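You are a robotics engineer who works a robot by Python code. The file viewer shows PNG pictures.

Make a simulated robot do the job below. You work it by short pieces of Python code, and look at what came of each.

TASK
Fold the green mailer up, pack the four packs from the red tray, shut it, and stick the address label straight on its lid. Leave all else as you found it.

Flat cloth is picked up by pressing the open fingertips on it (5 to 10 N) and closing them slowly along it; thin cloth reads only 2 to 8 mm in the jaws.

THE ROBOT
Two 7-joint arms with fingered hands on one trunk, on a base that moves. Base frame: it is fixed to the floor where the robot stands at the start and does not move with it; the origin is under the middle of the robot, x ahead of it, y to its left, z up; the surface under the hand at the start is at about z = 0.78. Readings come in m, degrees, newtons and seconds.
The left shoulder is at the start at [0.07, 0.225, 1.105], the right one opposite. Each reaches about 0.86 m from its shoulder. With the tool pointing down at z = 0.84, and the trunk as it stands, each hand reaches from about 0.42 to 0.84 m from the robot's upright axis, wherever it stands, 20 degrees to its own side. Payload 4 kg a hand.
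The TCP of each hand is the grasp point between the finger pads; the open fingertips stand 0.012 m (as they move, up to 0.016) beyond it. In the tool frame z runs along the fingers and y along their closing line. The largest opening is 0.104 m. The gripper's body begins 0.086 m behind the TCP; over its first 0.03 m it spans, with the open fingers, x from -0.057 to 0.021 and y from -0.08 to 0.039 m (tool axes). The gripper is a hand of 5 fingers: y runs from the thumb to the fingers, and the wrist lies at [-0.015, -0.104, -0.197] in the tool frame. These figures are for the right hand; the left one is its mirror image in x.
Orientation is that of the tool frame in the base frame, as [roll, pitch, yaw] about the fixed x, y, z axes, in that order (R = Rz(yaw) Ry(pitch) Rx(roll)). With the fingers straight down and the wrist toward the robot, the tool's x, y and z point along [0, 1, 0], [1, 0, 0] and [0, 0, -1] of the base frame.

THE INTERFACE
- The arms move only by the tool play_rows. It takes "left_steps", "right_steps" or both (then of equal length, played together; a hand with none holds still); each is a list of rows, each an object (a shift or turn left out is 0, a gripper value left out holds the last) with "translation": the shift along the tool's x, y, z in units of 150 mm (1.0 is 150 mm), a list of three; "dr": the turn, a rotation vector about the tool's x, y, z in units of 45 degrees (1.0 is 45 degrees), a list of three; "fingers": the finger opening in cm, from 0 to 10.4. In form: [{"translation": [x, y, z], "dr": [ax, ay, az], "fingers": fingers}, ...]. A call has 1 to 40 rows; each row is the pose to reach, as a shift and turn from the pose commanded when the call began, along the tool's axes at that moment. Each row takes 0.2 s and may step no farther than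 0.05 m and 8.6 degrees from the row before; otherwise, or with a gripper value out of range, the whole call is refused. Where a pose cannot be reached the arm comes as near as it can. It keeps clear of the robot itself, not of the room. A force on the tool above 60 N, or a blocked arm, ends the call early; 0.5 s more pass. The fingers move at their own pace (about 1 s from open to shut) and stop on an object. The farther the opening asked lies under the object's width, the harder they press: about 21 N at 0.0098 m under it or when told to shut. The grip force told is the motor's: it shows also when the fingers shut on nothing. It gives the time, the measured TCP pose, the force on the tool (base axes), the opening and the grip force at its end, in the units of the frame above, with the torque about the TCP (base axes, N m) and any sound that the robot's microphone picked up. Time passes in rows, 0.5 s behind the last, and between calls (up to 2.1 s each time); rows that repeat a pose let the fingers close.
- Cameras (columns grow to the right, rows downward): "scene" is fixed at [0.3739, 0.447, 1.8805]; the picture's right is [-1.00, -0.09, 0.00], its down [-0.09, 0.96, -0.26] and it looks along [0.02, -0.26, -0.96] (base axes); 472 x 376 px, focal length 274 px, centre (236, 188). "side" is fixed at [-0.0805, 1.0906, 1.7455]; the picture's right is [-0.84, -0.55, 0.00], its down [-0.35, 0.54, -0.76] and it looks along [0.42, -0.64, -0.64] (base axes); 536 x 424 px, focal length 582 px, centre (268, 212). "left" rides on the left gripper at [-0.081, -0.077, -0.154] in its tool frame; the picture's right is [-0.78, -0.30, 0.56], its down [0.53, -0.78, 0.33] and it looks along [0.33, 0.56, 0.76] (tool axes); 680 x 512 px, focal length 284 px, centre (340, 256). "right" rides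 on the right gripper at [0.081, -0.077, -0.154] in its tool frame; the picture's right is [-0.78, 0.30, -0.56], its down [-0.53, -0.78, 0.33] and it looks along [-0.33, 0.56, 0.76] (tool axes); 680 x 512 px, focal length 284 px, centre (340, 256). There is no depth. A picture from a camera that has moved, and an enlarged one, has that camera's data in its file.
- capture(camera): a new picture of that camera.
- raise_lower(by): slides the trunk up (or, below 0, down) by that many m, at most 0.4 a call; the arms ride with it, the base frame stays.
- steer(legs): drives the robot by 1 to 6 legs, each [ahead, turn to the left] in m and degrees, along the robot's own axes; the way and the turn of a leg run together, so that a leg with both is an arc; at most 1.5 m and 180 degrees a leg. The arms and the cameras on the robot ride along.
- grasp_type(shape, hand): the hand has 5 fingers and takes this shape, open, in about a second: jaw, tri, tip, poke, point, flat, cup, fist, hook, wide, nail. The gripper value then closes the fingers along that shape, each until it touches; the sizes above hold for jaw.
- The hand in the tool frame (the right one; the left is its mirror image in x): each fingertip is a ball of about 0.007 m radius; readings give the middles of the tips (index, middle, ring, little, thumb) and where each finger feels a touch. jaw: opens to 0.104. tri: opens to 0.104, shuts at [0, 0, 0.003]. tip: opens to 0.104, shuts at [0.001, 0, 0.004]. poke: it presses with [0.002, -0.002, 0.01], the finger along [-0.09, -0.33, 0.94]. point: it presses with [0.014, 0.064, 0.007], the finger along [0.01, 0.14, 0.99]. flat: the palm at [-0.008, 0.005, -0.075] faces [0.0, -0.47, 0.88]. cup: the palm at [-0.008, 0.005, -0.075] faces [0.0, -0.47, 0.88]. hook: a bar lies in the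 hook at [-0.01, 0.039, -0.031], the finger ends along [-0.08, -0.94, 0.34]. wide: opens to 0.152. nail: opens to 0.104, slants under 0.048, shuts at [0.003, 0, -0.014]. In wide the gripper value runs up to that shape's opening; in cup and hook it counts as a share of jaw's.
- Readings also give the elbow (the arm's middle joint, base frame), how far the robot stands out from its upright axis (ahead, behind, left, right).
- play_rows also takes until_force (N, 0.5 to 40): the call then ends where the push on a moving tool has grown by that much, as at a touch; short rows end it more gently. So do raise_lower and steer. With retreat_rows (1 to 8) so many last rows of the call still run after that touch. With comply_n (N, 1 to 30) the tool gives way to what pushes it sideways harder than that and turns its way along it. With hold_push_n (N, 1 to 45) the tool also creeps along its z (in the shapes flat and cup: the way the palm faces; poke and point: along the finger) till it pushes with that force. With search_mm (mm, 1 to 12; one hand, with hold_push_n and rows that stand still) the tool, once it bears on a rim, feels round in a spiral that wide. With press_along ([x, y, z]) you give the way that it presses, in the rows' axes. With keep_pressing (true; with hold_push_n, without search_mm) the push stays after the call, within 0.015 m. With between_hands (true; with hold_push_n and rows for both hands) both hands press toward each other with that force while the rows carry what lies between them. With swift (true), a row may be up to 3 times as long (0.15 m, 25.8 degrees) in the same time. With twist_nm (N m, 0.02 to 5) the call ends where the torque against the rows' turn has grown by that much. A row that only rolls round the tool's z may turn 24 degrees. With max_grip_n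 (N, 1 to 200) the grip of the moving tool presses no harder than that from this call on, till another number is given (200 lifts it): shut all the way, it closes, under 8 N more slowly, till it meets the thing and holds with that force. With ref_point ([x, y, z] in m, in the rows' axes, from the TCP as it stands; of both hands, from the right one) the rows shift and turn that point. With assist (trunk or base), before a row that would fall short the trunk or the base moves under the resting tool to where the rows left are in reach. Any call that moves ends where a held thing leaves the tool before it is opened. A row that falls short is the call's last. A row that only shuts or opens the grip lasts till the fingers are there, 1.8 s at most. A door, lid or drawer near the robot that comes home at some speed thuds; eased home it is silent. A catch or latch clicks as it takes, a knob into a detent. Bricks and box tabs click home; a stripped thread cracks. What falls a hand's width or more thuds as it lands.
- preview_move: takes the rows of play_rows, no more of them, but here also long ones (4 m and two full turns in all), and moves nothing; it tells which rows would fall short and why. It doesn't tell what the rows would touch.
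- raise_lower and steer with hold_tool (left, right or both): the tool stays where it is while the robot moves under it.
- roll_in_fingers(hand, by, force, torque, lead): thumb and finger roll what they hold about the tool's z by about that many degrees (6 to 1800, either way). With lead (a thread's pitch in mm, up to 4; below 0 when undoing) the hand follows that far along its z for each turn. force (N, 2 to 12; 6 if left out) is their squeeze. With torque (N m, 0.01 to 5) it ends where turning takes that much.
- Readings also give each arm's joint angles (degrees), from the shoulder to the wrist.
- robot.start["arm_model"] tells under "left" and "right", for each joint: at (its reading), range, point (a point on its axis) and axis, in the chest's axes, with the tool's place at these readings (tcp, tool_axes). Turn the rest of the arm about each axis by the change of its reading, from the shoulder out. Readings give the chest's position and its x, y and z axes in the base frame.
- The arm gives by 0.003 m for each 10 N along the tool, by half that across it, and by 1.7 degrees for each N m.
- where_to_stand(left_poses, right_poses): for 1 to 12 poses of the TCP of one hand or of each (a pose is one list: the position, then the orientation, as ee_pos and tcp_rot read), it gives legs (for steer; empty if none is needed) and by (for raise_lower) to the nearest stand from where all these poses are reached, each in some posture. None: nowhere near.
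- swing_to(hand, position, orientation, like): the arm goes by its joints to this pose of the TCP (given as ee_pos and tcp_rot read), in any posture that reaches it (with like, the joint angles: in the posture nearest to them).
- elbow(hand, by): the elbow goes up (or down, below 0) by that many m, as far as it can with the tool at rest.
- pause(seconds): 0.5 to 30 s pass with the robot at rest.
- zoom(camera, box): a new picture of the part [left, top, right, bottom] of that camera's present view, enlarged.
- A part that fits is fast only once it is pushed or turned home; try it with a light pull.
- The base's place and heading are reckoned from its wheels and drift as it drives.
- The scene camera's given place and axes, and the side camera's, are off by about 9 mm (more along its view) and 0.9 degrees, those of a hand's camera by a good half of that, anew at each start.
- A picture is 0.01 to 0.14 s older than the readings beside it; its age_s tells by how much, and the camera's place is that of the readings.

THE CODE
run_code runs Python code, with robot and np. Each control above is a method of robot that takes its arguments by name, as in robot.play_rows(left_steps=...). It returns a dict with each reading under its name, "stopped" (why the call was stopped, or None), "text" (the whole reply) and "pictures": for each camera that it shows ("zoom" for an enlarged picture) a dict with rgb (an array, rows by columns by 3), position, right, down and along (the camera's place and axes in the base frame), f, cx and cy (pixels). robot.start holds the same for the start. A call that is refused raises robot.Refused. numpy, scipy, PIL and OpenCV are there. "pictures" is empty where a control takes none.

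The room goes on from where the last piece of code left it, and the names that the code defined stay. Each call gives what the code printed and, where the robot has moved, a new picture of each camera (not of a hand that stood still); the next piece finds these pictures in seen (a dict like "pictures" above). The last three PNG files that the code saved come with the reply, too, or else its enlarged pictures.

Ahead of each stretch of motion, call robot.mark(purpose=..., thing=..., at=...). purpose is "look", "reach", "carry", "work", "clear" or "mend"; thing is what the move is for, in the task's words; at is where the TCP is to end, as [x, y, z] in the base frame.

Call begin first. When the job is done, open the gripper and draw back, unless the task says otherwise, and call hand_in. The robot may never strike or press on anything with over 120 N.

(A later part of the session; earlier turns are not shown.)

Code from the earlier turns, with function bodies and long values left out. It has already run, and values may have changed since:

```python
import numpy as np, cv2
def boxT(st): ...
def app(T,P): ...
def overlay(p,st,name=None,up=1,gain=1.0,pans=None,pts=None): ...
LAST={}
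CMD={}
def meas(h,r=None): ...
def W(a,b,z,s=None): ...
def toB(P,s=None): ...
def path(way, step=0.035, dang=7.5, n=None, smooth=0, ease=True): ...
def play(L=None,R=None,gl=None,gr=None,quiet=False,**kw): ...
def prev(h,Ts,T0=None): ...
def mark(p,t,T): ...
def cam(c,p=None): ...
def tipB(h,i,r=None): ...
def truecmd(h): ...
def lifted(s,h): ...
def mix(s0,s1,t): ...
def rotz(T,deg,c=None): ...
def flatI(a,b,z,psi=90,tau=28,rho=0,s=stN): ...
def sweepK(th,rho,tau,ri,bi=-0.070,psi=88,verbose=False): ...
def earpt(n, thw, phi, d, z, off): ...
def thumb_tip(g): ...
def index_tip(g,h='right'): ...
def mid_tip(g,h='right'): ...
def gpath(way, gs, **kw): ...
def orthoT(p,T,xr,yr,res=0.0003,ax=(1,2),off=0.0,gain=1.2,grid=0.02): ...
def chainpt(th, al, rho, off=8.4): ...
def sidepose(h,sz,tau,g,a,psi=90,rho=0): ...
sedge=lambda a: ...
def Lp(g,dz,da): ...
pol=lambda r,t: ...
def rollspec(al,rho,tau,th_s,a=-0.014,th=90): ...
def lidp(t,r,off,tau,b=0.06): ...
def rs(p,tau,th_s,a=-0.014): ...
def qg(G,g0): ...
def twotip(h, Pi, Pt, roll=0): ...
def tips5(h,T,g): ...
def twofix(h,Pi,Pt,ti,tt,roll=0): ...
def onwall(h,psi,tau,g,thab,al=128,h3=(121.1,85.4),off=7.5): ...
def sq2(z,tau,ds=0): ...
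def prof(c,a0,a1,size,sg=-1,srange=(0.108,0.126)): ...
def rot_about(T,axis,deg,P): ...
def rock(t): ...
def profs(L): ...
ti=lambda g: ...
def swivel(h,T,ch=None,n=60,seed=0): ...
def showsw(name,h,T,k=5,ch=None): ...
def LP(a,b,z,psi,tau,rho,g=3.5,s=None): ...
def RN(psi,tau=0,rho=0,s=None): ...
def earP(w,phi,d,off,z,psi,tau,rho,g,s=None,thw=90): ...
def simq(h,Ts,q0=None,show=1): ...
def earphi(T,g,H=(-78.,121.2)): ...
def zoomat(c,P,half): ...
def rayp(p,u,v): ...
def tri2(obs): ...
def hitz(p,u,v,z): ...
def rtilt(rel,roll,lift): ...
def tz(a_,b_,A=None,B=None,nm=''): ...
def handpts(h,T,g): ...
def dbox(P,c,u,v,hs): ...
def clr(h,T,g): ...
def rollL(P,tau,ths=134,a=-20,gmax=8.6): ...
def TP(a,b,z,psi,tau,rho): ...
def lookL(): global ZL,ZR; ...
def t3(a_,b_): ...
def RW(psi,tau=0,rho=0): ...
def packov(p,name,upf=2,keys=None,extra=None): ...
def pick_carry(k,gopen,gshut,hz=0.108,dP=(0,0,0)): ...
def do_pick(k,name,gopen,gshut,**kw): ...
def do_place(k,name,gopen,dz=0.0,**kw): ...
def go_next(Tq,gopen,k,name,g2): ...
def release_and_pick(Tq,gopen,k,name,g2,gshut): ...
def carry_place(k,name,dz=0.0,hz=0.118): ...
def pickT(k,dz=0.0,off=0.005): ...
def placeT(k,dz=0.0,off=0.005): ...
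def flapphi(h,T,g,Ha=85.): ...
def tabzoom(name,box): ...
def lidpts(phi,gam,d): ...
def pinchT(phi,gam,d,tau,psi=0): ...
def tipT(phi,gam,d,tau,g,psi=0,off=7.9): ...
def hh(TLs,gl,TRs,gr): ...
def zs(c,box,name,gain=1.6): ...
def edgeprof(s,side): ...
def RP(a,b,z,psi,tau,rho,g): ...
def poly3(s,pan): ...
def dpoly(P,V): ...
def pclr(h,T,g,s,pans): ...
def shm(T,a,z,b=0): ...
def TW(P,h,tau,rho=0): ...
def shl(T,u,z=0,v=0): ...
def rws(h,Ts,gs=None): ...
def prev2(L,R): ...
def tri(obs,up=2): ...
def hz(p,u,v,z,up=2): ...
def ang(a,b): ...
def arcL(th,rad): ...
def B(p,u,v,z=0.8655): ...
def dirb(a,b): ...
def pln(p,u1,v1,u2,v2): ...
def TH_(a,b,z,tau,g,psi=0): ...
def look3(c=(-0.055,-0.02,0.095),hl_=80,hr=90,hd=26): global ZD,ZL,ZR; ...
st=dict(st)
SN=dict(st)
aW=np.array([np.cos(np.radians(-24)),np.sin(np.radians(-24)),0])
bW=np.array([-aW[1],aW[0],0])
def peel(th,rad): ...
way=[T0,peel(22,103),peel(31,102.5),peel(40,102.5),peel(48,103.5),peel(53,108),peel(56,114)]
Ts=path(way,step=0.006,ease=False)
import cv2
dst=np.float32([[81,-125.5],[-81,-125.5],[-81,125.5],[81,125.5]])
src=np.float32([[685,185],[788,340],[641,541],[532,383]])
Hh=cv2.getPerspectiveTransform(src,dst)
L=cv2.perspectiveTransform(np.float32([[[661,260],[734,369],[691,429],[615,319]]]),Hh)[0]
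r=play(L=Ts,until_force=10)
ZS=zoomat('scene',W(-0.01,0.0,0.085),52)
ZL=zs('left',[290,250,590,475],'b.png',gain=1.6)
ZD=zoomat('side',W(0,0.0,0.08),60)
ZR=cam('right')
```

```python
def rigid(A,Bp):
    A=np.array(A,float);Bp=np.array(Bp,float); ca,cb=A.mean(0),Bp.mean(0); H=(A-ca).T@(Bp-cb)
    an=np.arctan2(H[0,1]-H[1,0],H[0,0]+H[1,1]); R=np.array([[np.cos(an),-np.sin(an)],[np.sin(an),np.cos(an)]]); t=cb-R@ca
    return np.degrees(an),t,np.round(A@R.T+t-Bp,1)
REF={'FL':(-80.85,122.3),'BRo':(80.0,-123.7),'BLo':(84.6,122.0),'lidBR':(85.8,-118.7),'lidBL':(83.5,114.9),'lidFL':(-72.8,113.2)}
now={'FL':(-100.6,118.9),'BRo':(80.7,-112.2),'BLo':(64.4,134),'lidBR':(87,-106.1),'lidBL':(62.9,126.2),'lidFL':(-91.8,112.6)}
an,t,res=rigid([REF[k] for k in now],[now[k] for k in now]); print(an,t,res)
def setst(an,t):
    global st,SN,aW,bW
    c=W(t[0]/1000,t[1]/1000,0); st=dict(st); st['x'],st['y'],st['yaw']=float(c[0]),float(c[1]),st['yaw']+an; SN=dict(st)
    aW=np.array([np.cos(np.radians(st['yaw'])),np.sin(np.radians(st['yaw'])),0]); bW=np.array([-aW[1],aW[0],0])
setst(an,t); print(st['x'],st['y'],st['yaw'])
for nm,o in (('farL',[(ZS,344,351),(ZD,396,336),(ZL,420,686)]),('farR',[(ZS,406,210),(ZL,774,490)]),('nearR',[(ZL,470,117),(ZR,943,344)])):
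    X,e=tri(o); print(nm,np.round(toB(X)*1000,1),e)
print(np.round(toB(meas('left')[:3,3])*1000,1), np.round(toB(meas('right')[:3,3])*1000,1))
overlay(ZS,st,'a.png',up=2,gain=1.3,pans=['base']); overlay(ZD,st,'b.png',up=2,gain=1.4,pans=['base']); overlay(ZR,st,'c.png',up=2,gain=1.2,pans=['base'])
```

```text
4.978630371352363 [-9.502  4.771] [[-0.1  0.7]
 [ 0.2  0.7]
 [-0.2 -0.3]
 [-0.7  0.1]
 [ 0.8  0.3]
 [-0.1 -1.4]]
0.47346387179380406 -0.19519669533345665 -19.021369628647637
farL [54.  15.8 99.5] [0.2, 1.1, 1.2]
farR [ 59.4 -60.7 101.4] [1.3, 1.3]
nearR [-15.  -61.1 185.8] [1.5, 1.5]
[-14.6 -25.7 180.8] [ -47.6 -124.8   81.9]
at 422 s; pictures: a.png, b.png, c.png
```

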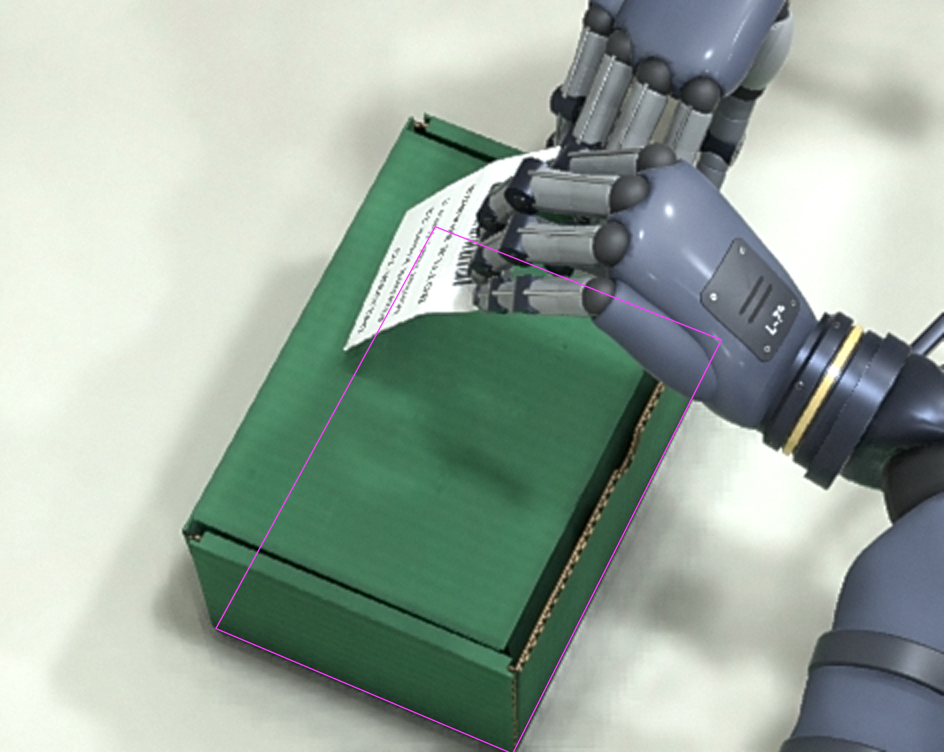

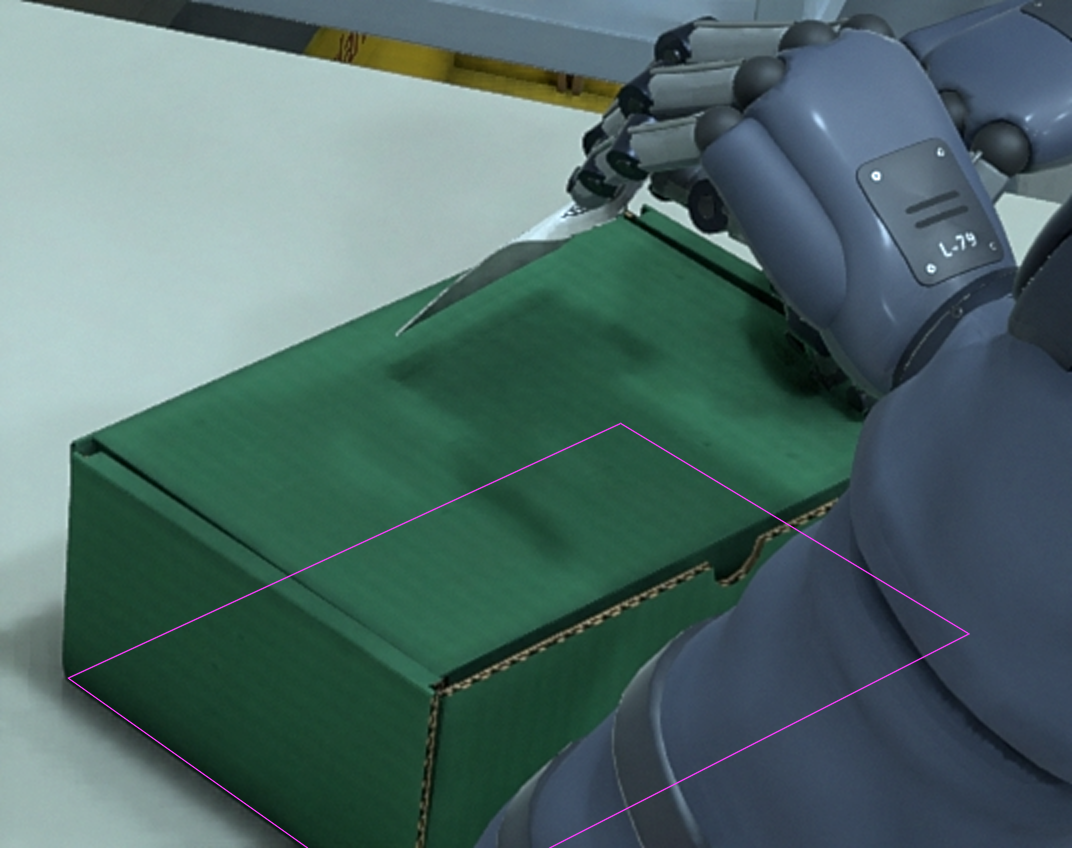

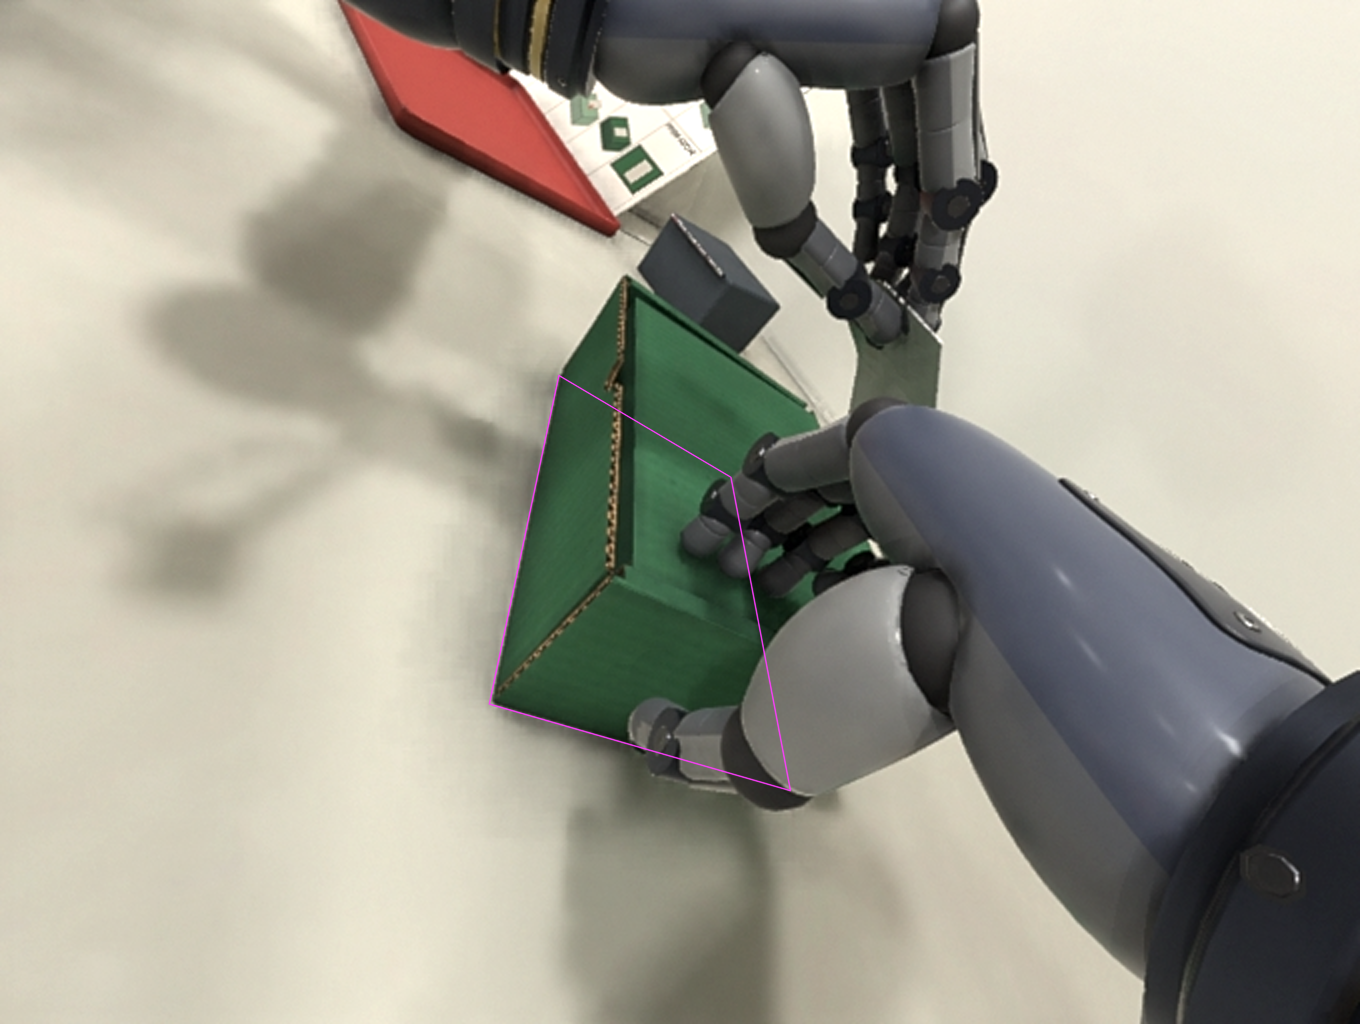

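```python
FC=W(0.0567,-0.0225,0.1004)
T=rot_about(CMD['left'],(0,0,1),-4.0,FC); T=rot_about(T,aW,1.4,FC)
HOV=T.copy(); HOV[:3,3]+=W(0.061,-0.0205,0.090)-FC
print(np.round(toB(HOV[:3,3])*1000,1), np.round(toB(CMD['left'][:3,3])*1000,1))
Ts=path([CMD['left'],HOV],step=0.004,dang=1.5); print(len(Ts),prev('left',Ts)[:200])
```

```text
[ -9.3 -20.6 169.6] [-13.6 -25.6 180. ]
5 every row is in reach
left fingertips at the last pose, as now bent (base frame): [[0.46, -0.22, 0.952], [0.468, -0.204, 0.952], [0.471, -0.187, 0.95], [0.469, -0.169, 0.958], [0.457, -0.211, 0.943]]
at 422 s; pictures: scene, side
```

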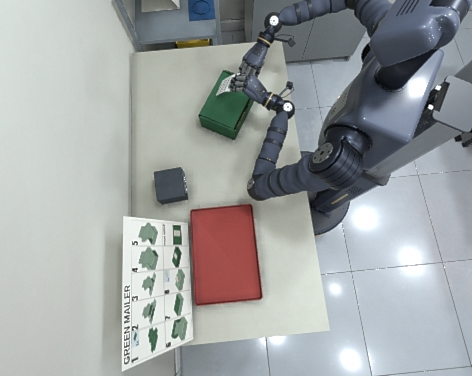

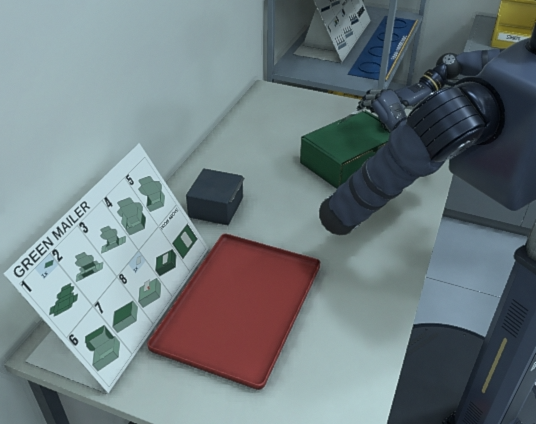

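```python
mark('mend','address label',HOV)
r=play(L=Ts)
ZS=zoomat('scene',W(0.03,-0.02,0.09),36); overlay(ZS,st,'a.png',up=2,gain=1.2,pans=[],pts=[W(0.061,-0.0205+s*0.038,0.0855) for s in (1,-1)])
ZL=zs('left',[290,250,590,475],'b.png',gain=1.6)
ZD=zoomat('side',W(0.03,-0.02,0.1),40); overlay(ZD,st,'c.png',up=2,gain=1.4,pans=[],pts=[W(0.061,-0.0205+s*0.038,0.0855) for s in (1,-1)])
```

```text
t=423.8 stopped=None
 l B=[-10.2 -21.2 169.5] F_B=[ 0.4 -0.5  0.4] gap=0.0000 gf=10.4 q=[30, 19, -80, 110, 113, 76, -94] err=1.1mm 0.2deg
 r B=[ -47.8 -124.7   81.2] F_B=[-0.2  1.4 13.6] gap=0.0501 gf=0.0 q=[50, 55, -72, 97, 124, -45, -73] err=1.3mm 0.2deg
  | left_touch: [[-0.0063, 0.001, 0.0022], [0.0093, -0.0022, 0.0026], -, -, [0.0, -0.0005, 0.0032]]
  | right_still pressing with: 14
  | right_touch: [-, [-0.0155, 0.0316, 0.0117], -, -, -]
  | left joints allow a turn about the tool's z of: [80.0, -70.0]
  | stops so far: 1, the hardest at 61 N
at 424 s; pictures: scene, left, side, a.png, b.png, c.png
```

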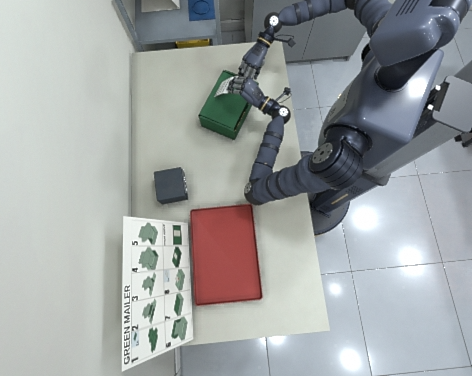

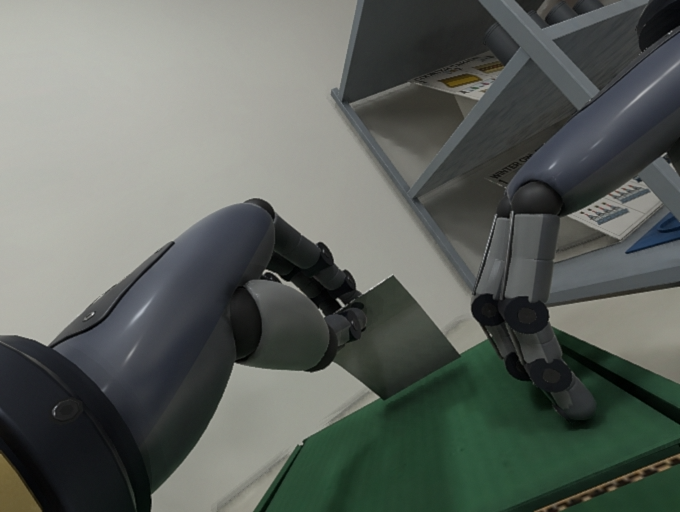

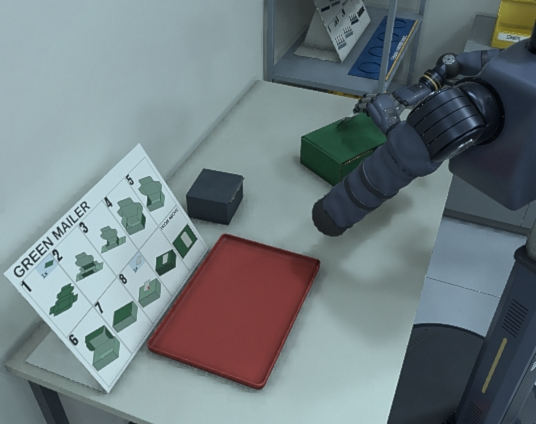

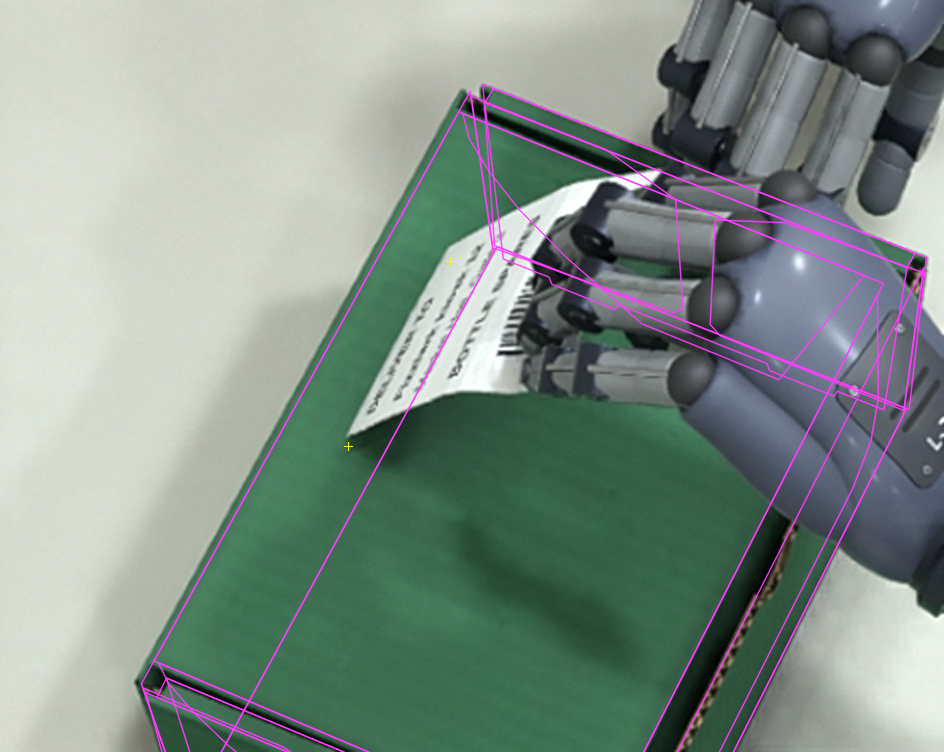

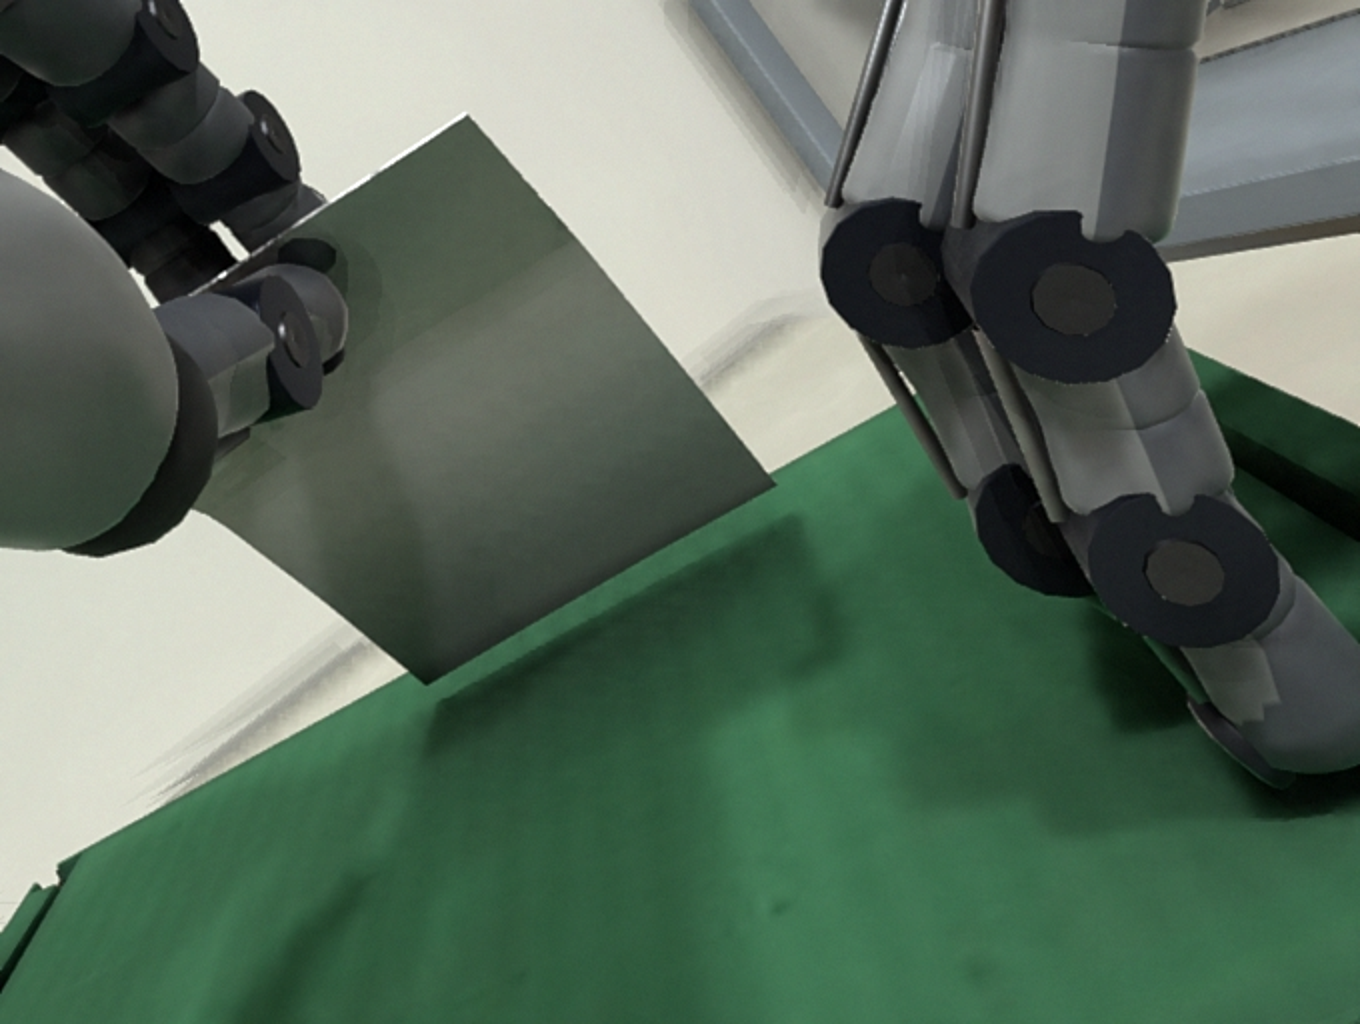

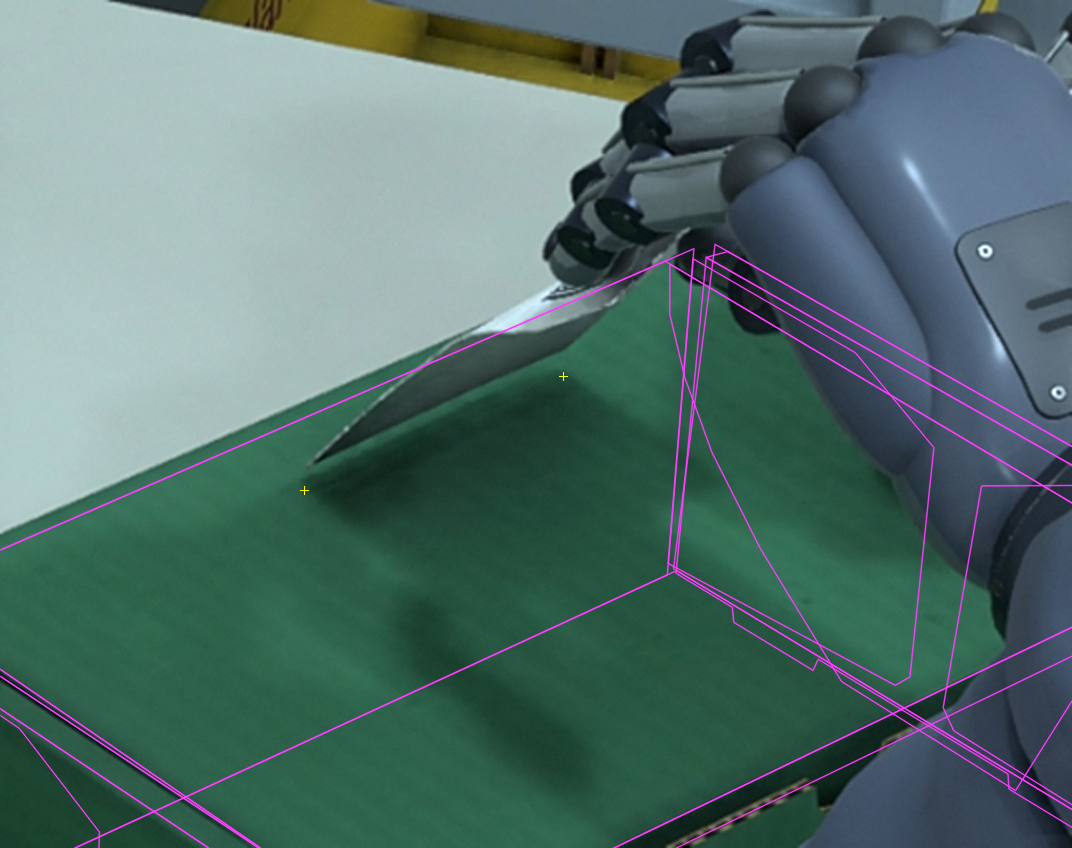

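```python
for nm,o in (('farL',[(ZS,347,438),(ZD,308,467),(ZL,426,686)]),('farR',[(ZS,449,246),(ZD,566,349),(ZL,777,484)])):
    X,e=tri(o); print(nm,np.round(toB(X)*1000,1),e)
    X,e=tri([o[0],o[2]]); print(nm,np.round(toB(X)*1000,1),e)
    X,e=tri([o[0],o[1]]); print(nm,np.round(toB(X)*1000,1),e)
for k,(u,v) in {'lidBR':(461,90),'lidBL':(150,661),'BLo':(135,684)}.items(): print(k,np.round(B(ZS,u,v,0.8655),1))
# back edge of the lid in the left camera
for (u,v) in [(58,864),(410,673),(780,470),(897,405)]: print(np.round(B(ZL,u,v,0.8655),1))
```

```text
farL [61.7 16.5 89. ] [0.4, 1.2, 0.9]
farL [61.8 16.7 88.2] [0.2, 0.2]
farL [60.5 18.1 91.6] [0.3, 0.3]
farR [ 62.  -59.7  90.5] [0.6, 0.8, 1.2]
farR [ 61.9 -59.7  90. ] [0.8, 0.8]
farR [ 61.8 -59.5  91.6] [0.2, 0.2]
lidBR [  86.3 -119.4   85.5]
lidBL [ 84.5 113.4  85.5]
BLo [ 85.1 122.6  85.5]
[ 82.6 118.5  85.5]
[80.8 25.  85.5]
[ 80.3 -60.1  85.5]
[ 80.6 -84.8  85.5]
at 424 s; pictures: none, as the robot has not moved
```

```python
ZR=zoomat('right',W(-0.01,-0.03,0.16),90); overlay(ZR,st,'a.png',up=2,gain=1.3,pans=['base'],pts=[meas('left')[:3,3]])
X,e=tri([(ZS,660,171),(ZL,468,115)]); print(np.round(toB(X)*1000,1),e)
print(np.round(toB(meas('left')[:3,3])*1000,1))
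print([tipB('left',i).tolist() for i in range(5)])
ZL2=zoomat('left',meas('left')[:3,3],70); overlay(ZL2,st,'b.png',up=2,gain=2.0,pans=['base'],pts=[meas('left')[:3,3]])
ZS2=zoomat('scene',meas('left')[:3,3],24); overlay(ZS2,st,'c.png',up=2,gain=1.2,pans=['base'],pts=[meas('left')[:3,3]]+[app(meas('left'),LAST['r']['left_fingertips'][i]) for i in range(4)])
```

```text
[-15.2 -57.  172.7] [0.6, 0.6]
[-10.2 -21.2 169.5]
[[-5.3, -27.8, 172.2], [-3.0, -10.6, 171.1], [-6.4, 7.2, 170.3], [-13.5, 23.2, 177.6], [-10.5, -20.4, 162.8]]
at 424 s; pictures: a.png, b.png, c.png
```

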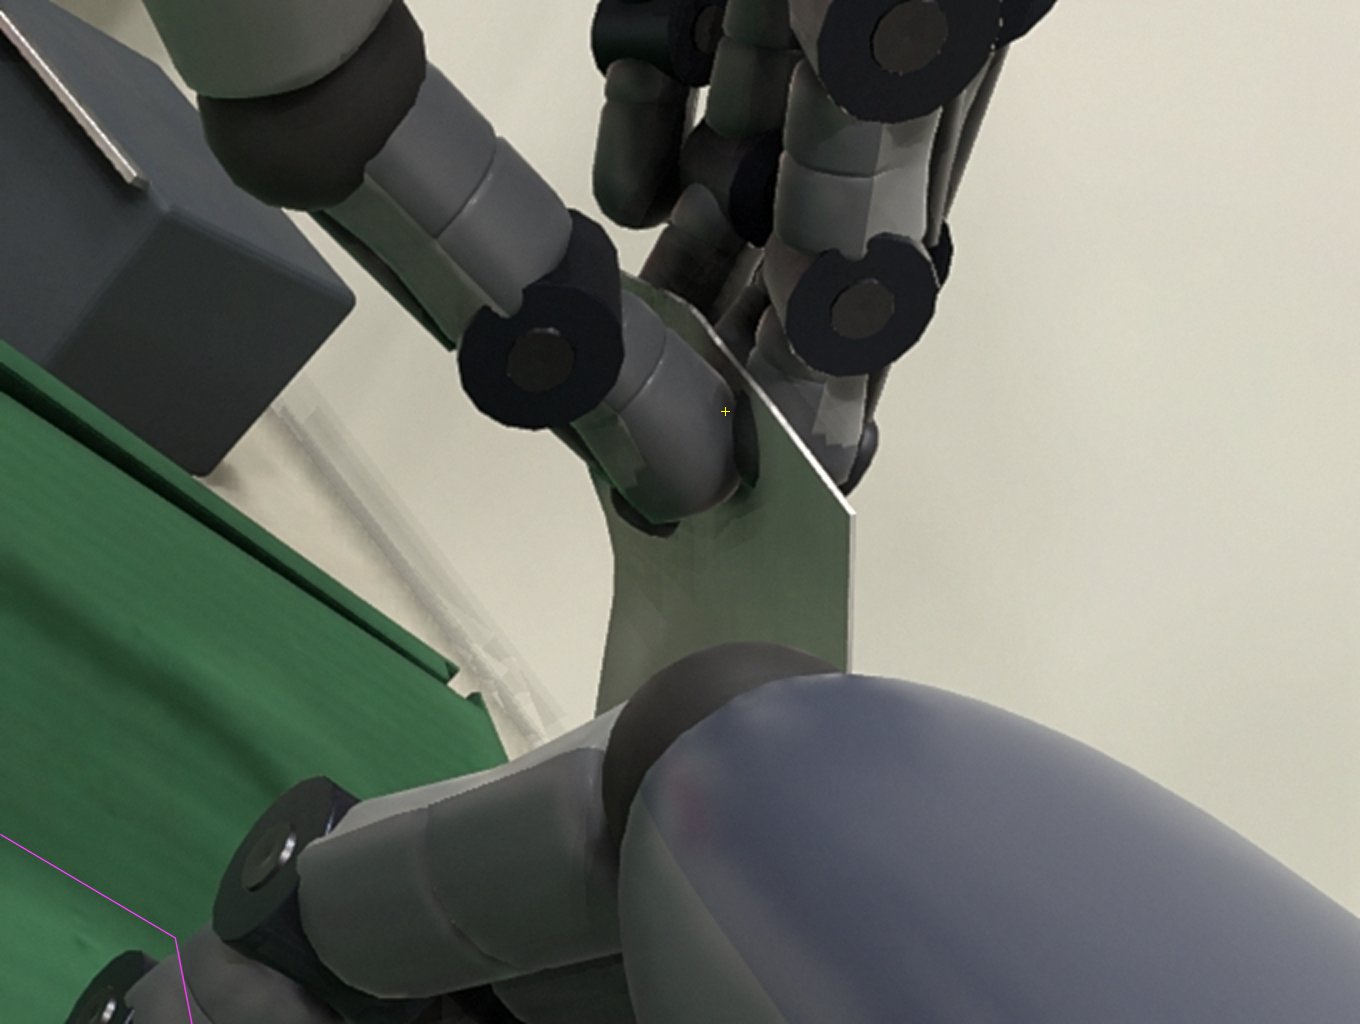

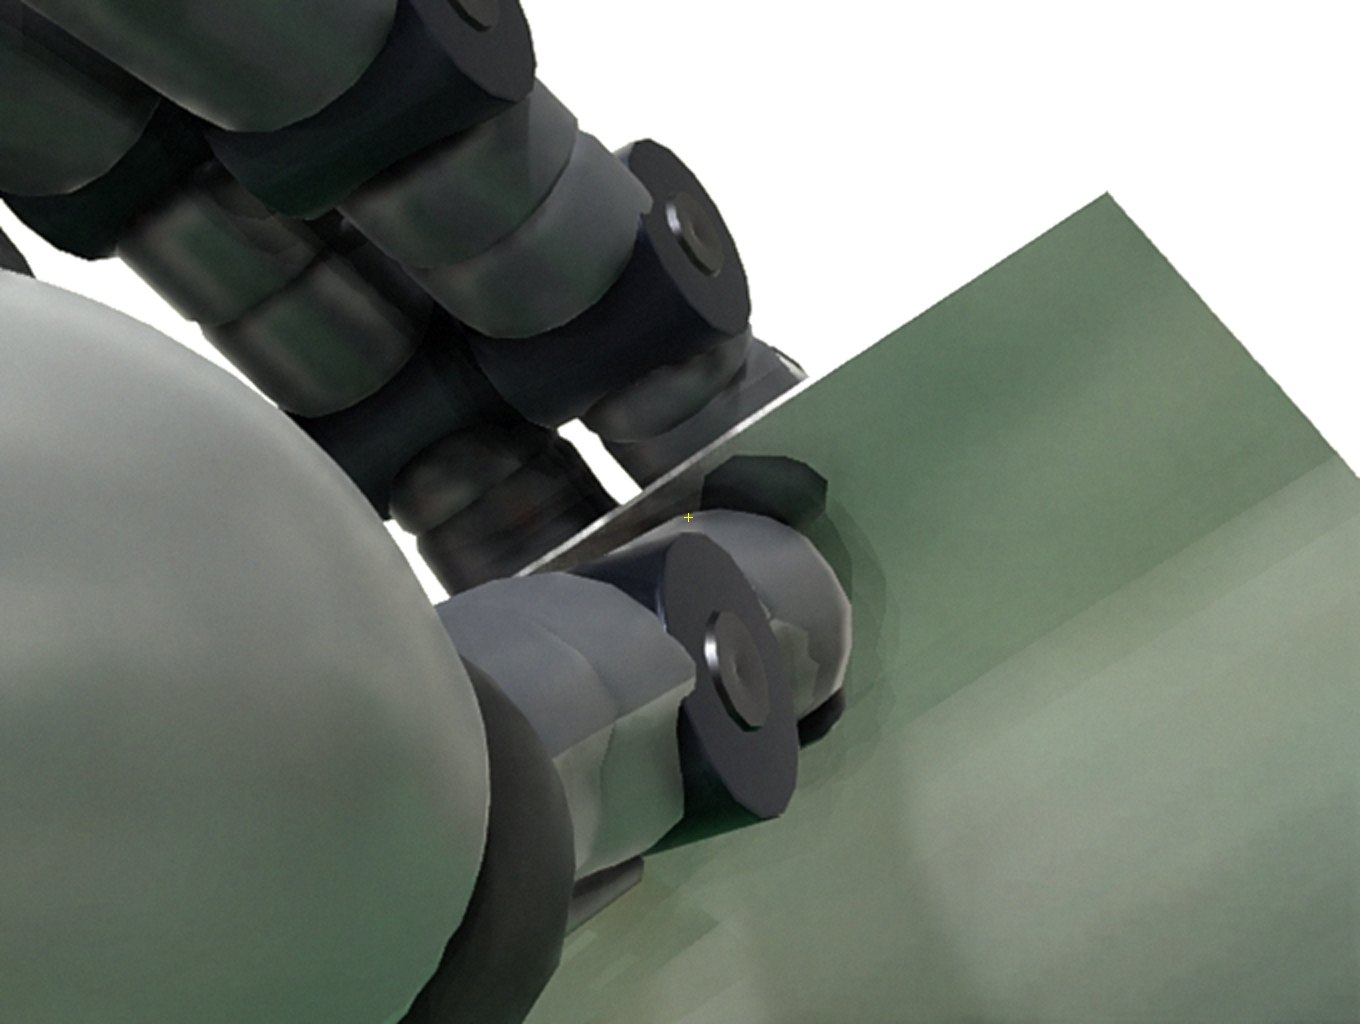

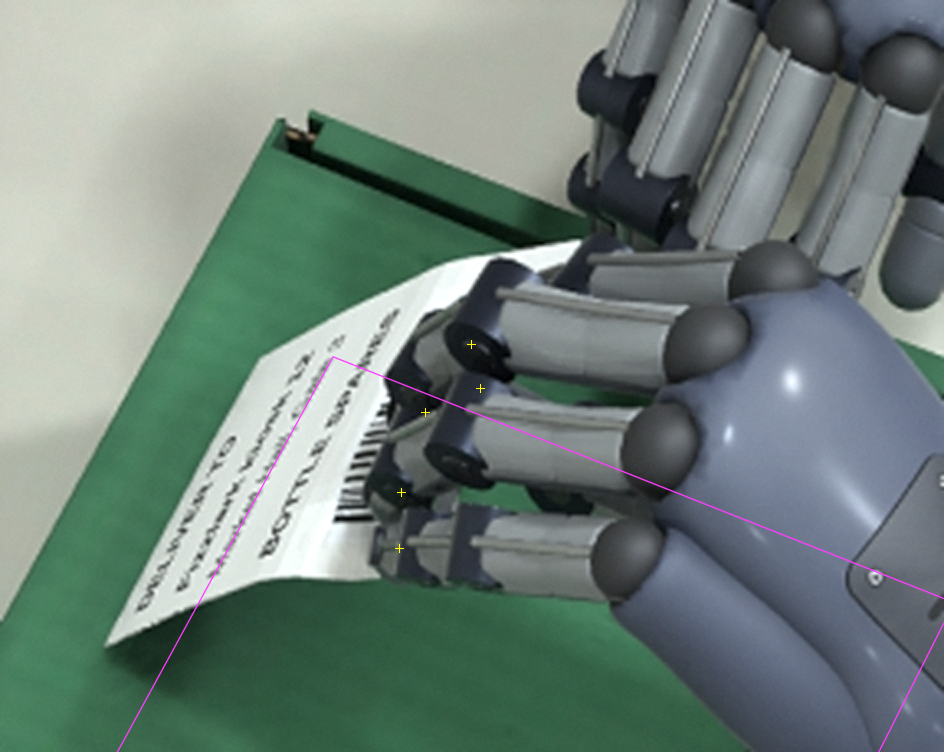

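```python
def ray(p,u,v,up=2):
    d=np.array(p['along'])+np.array(p['right'])*(u/up-p['cx'])/p['f']+np.array(p['down'])*(v/up-p['cy'])/p['f']; return np.array(p['position']),d/np.linalg.norm(d)
X,e=tri([(ZR,853,513),(ZL2,1108,193)]); print(np.round(toB(X)*1000,1),e)
o1,d1=ray(ZL2,1108,193); _,d2=ray(ZL2,520,574); n1=np.cross(d1,d2); n1/=np.linalg.norm(n1)
o2,d3=ray(ZR,853,513); _,d4=ray(ZR,693,306); n2=np.cross(d3,d4); n2/=np.linalg.norm(n2)
dl=np.cross(n1,n2); print('planes',np.degrees(np.arcsin(np.linalg.norm(dl)))); dl/=np.linalg.norm(dl); Rb=boxT(st)[:3,:3]; print(Rb.T@dl)
s=((o1-o2)@n1)/(d4@n1); K=o2+s*d4; print(np.round(toB(K)*1000,1),np.linalg.norm(K-X))
Tend=shm(HOV,-30.5,-58.5,-2.0)
for g in (0,1.0,1.5):
    print(g,[(np.round(toB(P)*1000).tolist(),round((toB(P)[2]-r_)*1000)) for P,r_ in handpts('left',Tend,g)])
```

```text
[-14.4 -56.2 173.3] [1.0, 1.0]
planes 9.228190915555174
[-0.071  0.997 -0.001]
[ -6.5   6.3 172.5] 0.06306390480304512
0 [([-42.0, -22.0, 103.0], 96), ([-61.0, -19.0, 103.0], 93), ([-114.0, -9.0, 98.0], 75), ([-146.0, 7.0, 138.0], 108), ([-193.0, 14.0, 122.0], 86), ([-258.0, 23.0, 105.0], 59), ([-94.0, 30.0, 158.0], 145), ([-222.0, -79.0, 108.0], 86), ([-44.0, 21.0, 125.0], 117)]
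1.0 [([-44.0, -22.0, 99.0], 92), ([-64.0, -19.0, 98.0], 88), ([-114.0, -9.0, 98.0], 75), ([-146.0, 7.0, 138.0], 108), ([-193.0, 14.0, 122.0], 86), ([-258.0, 23.0, 105.0], 59), ([-94.0, 30.0, 158.0], 145), ([-222.0, -79.0, 108.0], 86), ([-42.0, 21.0, 130.0], 122)]
1.5 [([-45.0, -22.0, 96.0], 89), ([-65.0, -19.0, 96.0], 86), ([-114.0, -9.0, 98.0], 75), ([-146.0, 7.0, 138.0], 108), ([-193.0, 14.0, 122.0], 86), ([-258.0, 23.0, 105.0], 59), ([-94.0, 30.0, 158.0], 145), ([-222.0, -79.0, 108.0], 86), ([-41.0, 20.0, 132.0], 124)]
at 424 s; pictures: none, as the robot has not moved
```

```python
CMD['right']=truecmd('right'); TR0=CMD['right'].copy(); print(np.round(toB(TR0[:3,3])*1000,1))
p0=toB(HOV[:3,3])*1000; off=np.array([-0.9,-0.6,-0.1])   # measured minus commanded
def arc2(th,rad,b):
    tgt=np.array([61.7-rad*np.cos(np.radians(th)),b,85.5+rad*np.sin(np.radians(th))])-off
    return shm(HOV,tgt[0]-p0[0],tgt[2]-p0[2],tgt[1]-p0[1])
wayL=[HOV,arc2(47.6,106.8,-21.2),arc2(41,107.2,-21.6),arc2(34,107.5,-22.1),arc2(27,107.5,-22.6),arc2(20,107,-23.0),arc2(14,106.3,-23.2)]
print([np.round(toB(w[:3,3])*1000,1).tolist() for w in wayL])
TsL=path(wayL,step=0.0065); print(len(TsL))
wayR=[TR0,shm(TR0,3,28,-3),TP(10,-112,132,83,9,1),TP(43,-85,125,85,0.5,0)]
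TsR,gR=gpath(wayR,[5,5,3.0,0.6],n=len(TsL)); print(len(TsR),np.round(gR,1))
for T,g in zip(TsR,gR): print(tips5('right',T,g))
print(prev2(TsL,TsR)[:300])
```

```text
[ -47.8 -126.4   73.1]
[[-9.3, -20.6, 169.6], [-9.4, -20.6, 164.5], [-18.3, -21.0, 155.9], [-26.5, -21.5, 145.7], [-33.2, -22.0, 134.4], [-37.9, -22.4, 122.2], [-40.5, -22.6, 111.3]]
12
12 [5.  5.  4.9 4.5 4.1 3.8 3.4 3.  2.3 1.7 1.  0.6]
[[-48, -95, 87], [-31, -97, 87], [-15, -101, 91], [0, -107, 102], [-52, -157, 66]]
[[-47, -97, 100], [-30, -99, 99], [-14, -102, 103], [1, -108, 114], [-51, -158, 78]]
[[-43, -97, 110], [-27, -99, 109], [-10, -103, 113], [5, -108, 125], [-47, -158, 89]]
[[-34, -95, 114], [-17, -97, 113], [-1, -101, 117], [15, -106, 129], [-36, -153, 96]]
[[-24, -94, 118], [-7, -96, 117], [9, -99, 121], [25, -103, 133], [-26, -149, 104]]
[[-14, -92, 122], [3, -94, 122], [19, -97, 126], [35, -101, 138], [-15, -144, 111]]
[[-4, -91, 127], [13, -92, 126], [29, -95, 131], [45, -98, 143], [-4, -139, 118]]
[[6, -89, 132], [23, -91, 131], [39, -93, 135], [55, -96, 148], [7, -134, 125]]
[[15, -85, 129], [32, -86, 128], [48, -88, 132], [64, -91, 145], [17, -124, 125]]
[[24, -81, 125], [41, -82, 125], [57, -84, 130], [73, -85, 142], [27, -113, 124]]
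[[33, -77, 123], [50, -78, 122], [66, -79, 127], [82, -80, 139], [37, -102, 123]]
[[38, -74, 121], [55, -76, 121], [71, -76, 125], [86, -77, 138], [42, -96, 122]]
every row is in reach
left fingertips at the last pose, as now bent (base frame): [[0.431, -0.211, 0.894], [0.438, -0.196, 0.893], [0.441, -0.178, 0.892], [0.439, -0.161, 0.899], [0.427, -0.203, 0.885]]
right fingertips at the last pose, as now bent (base frame): [[0.494, -0.258, 0.901], [0.51, -0.2
at 424 s; pictures: scene, side
```

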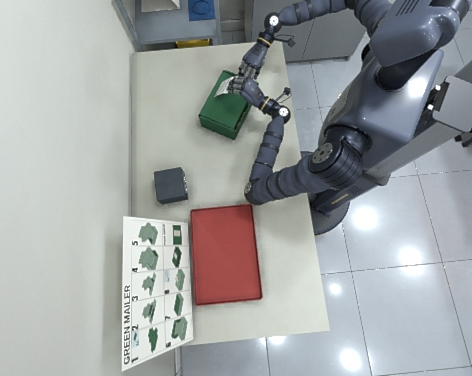

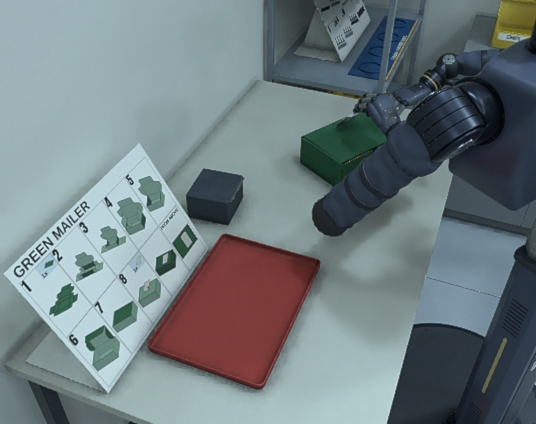

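```python
mark('mend','address label',wayL[-1])
r=play(L=TsL,R=TsR,gr=gR)
TG=[W(0.0617-k*0.1145,-0.0213+s*0.038,0.0855) for s in (1,-1) for k in (0,0.5,1)]
ZS=zoomat('scene',W(0.0,-0.01,0.085),44); overlay(ZS,st,'a.png',up=2,gain=1.2,pans=['base'],pts=TG)
ZR=zoomat('right',W(-0.0,-0.03,0.09),130); overlay(ZR,st,'b.png',up=2,gain=1.2,pans=['base'],pts=TG)
ZD=zoomat('side',W(0.01,-0.02,0.095),40); overlay(ZD,st,'c.png',up=2,gain=1.3,pans=['base'],pts=TG)
```

```text
t=427.2 stopped=None
 l B=[-39.1 -22.7 110.1] F_B=[-0.6  0.9  0.2] gap=0.0000 gf=9.4 q=[25, 18, -84, 103, 105, 78, -86] err=1.9mm 0.1deg
 r B=[ 43.2 -83.7 125.2] F_B=[ 1.   0.2 -0.2] gap=0.0049 gf=0.0 q=[73, 36, -81, 82, 105, -60, -51] err=1.3mm 0.2deg
  | left_touch: [[-0.0061, 0.0012, 0.0031], [0.0099, -0.0015, 0.0031], -, -, [0.0002, -0.001, 0.0035]]
  | left joints allow a turn about the tool's z of: [90.0, -70.0]
  | right joints allow a turn about the tool's z of: [200.0, -120.0]
  | stops so far: 1, the hardest at 61 N
at 427 s; pictures: scene, right, left, side, a.png, b.png, c.png
```

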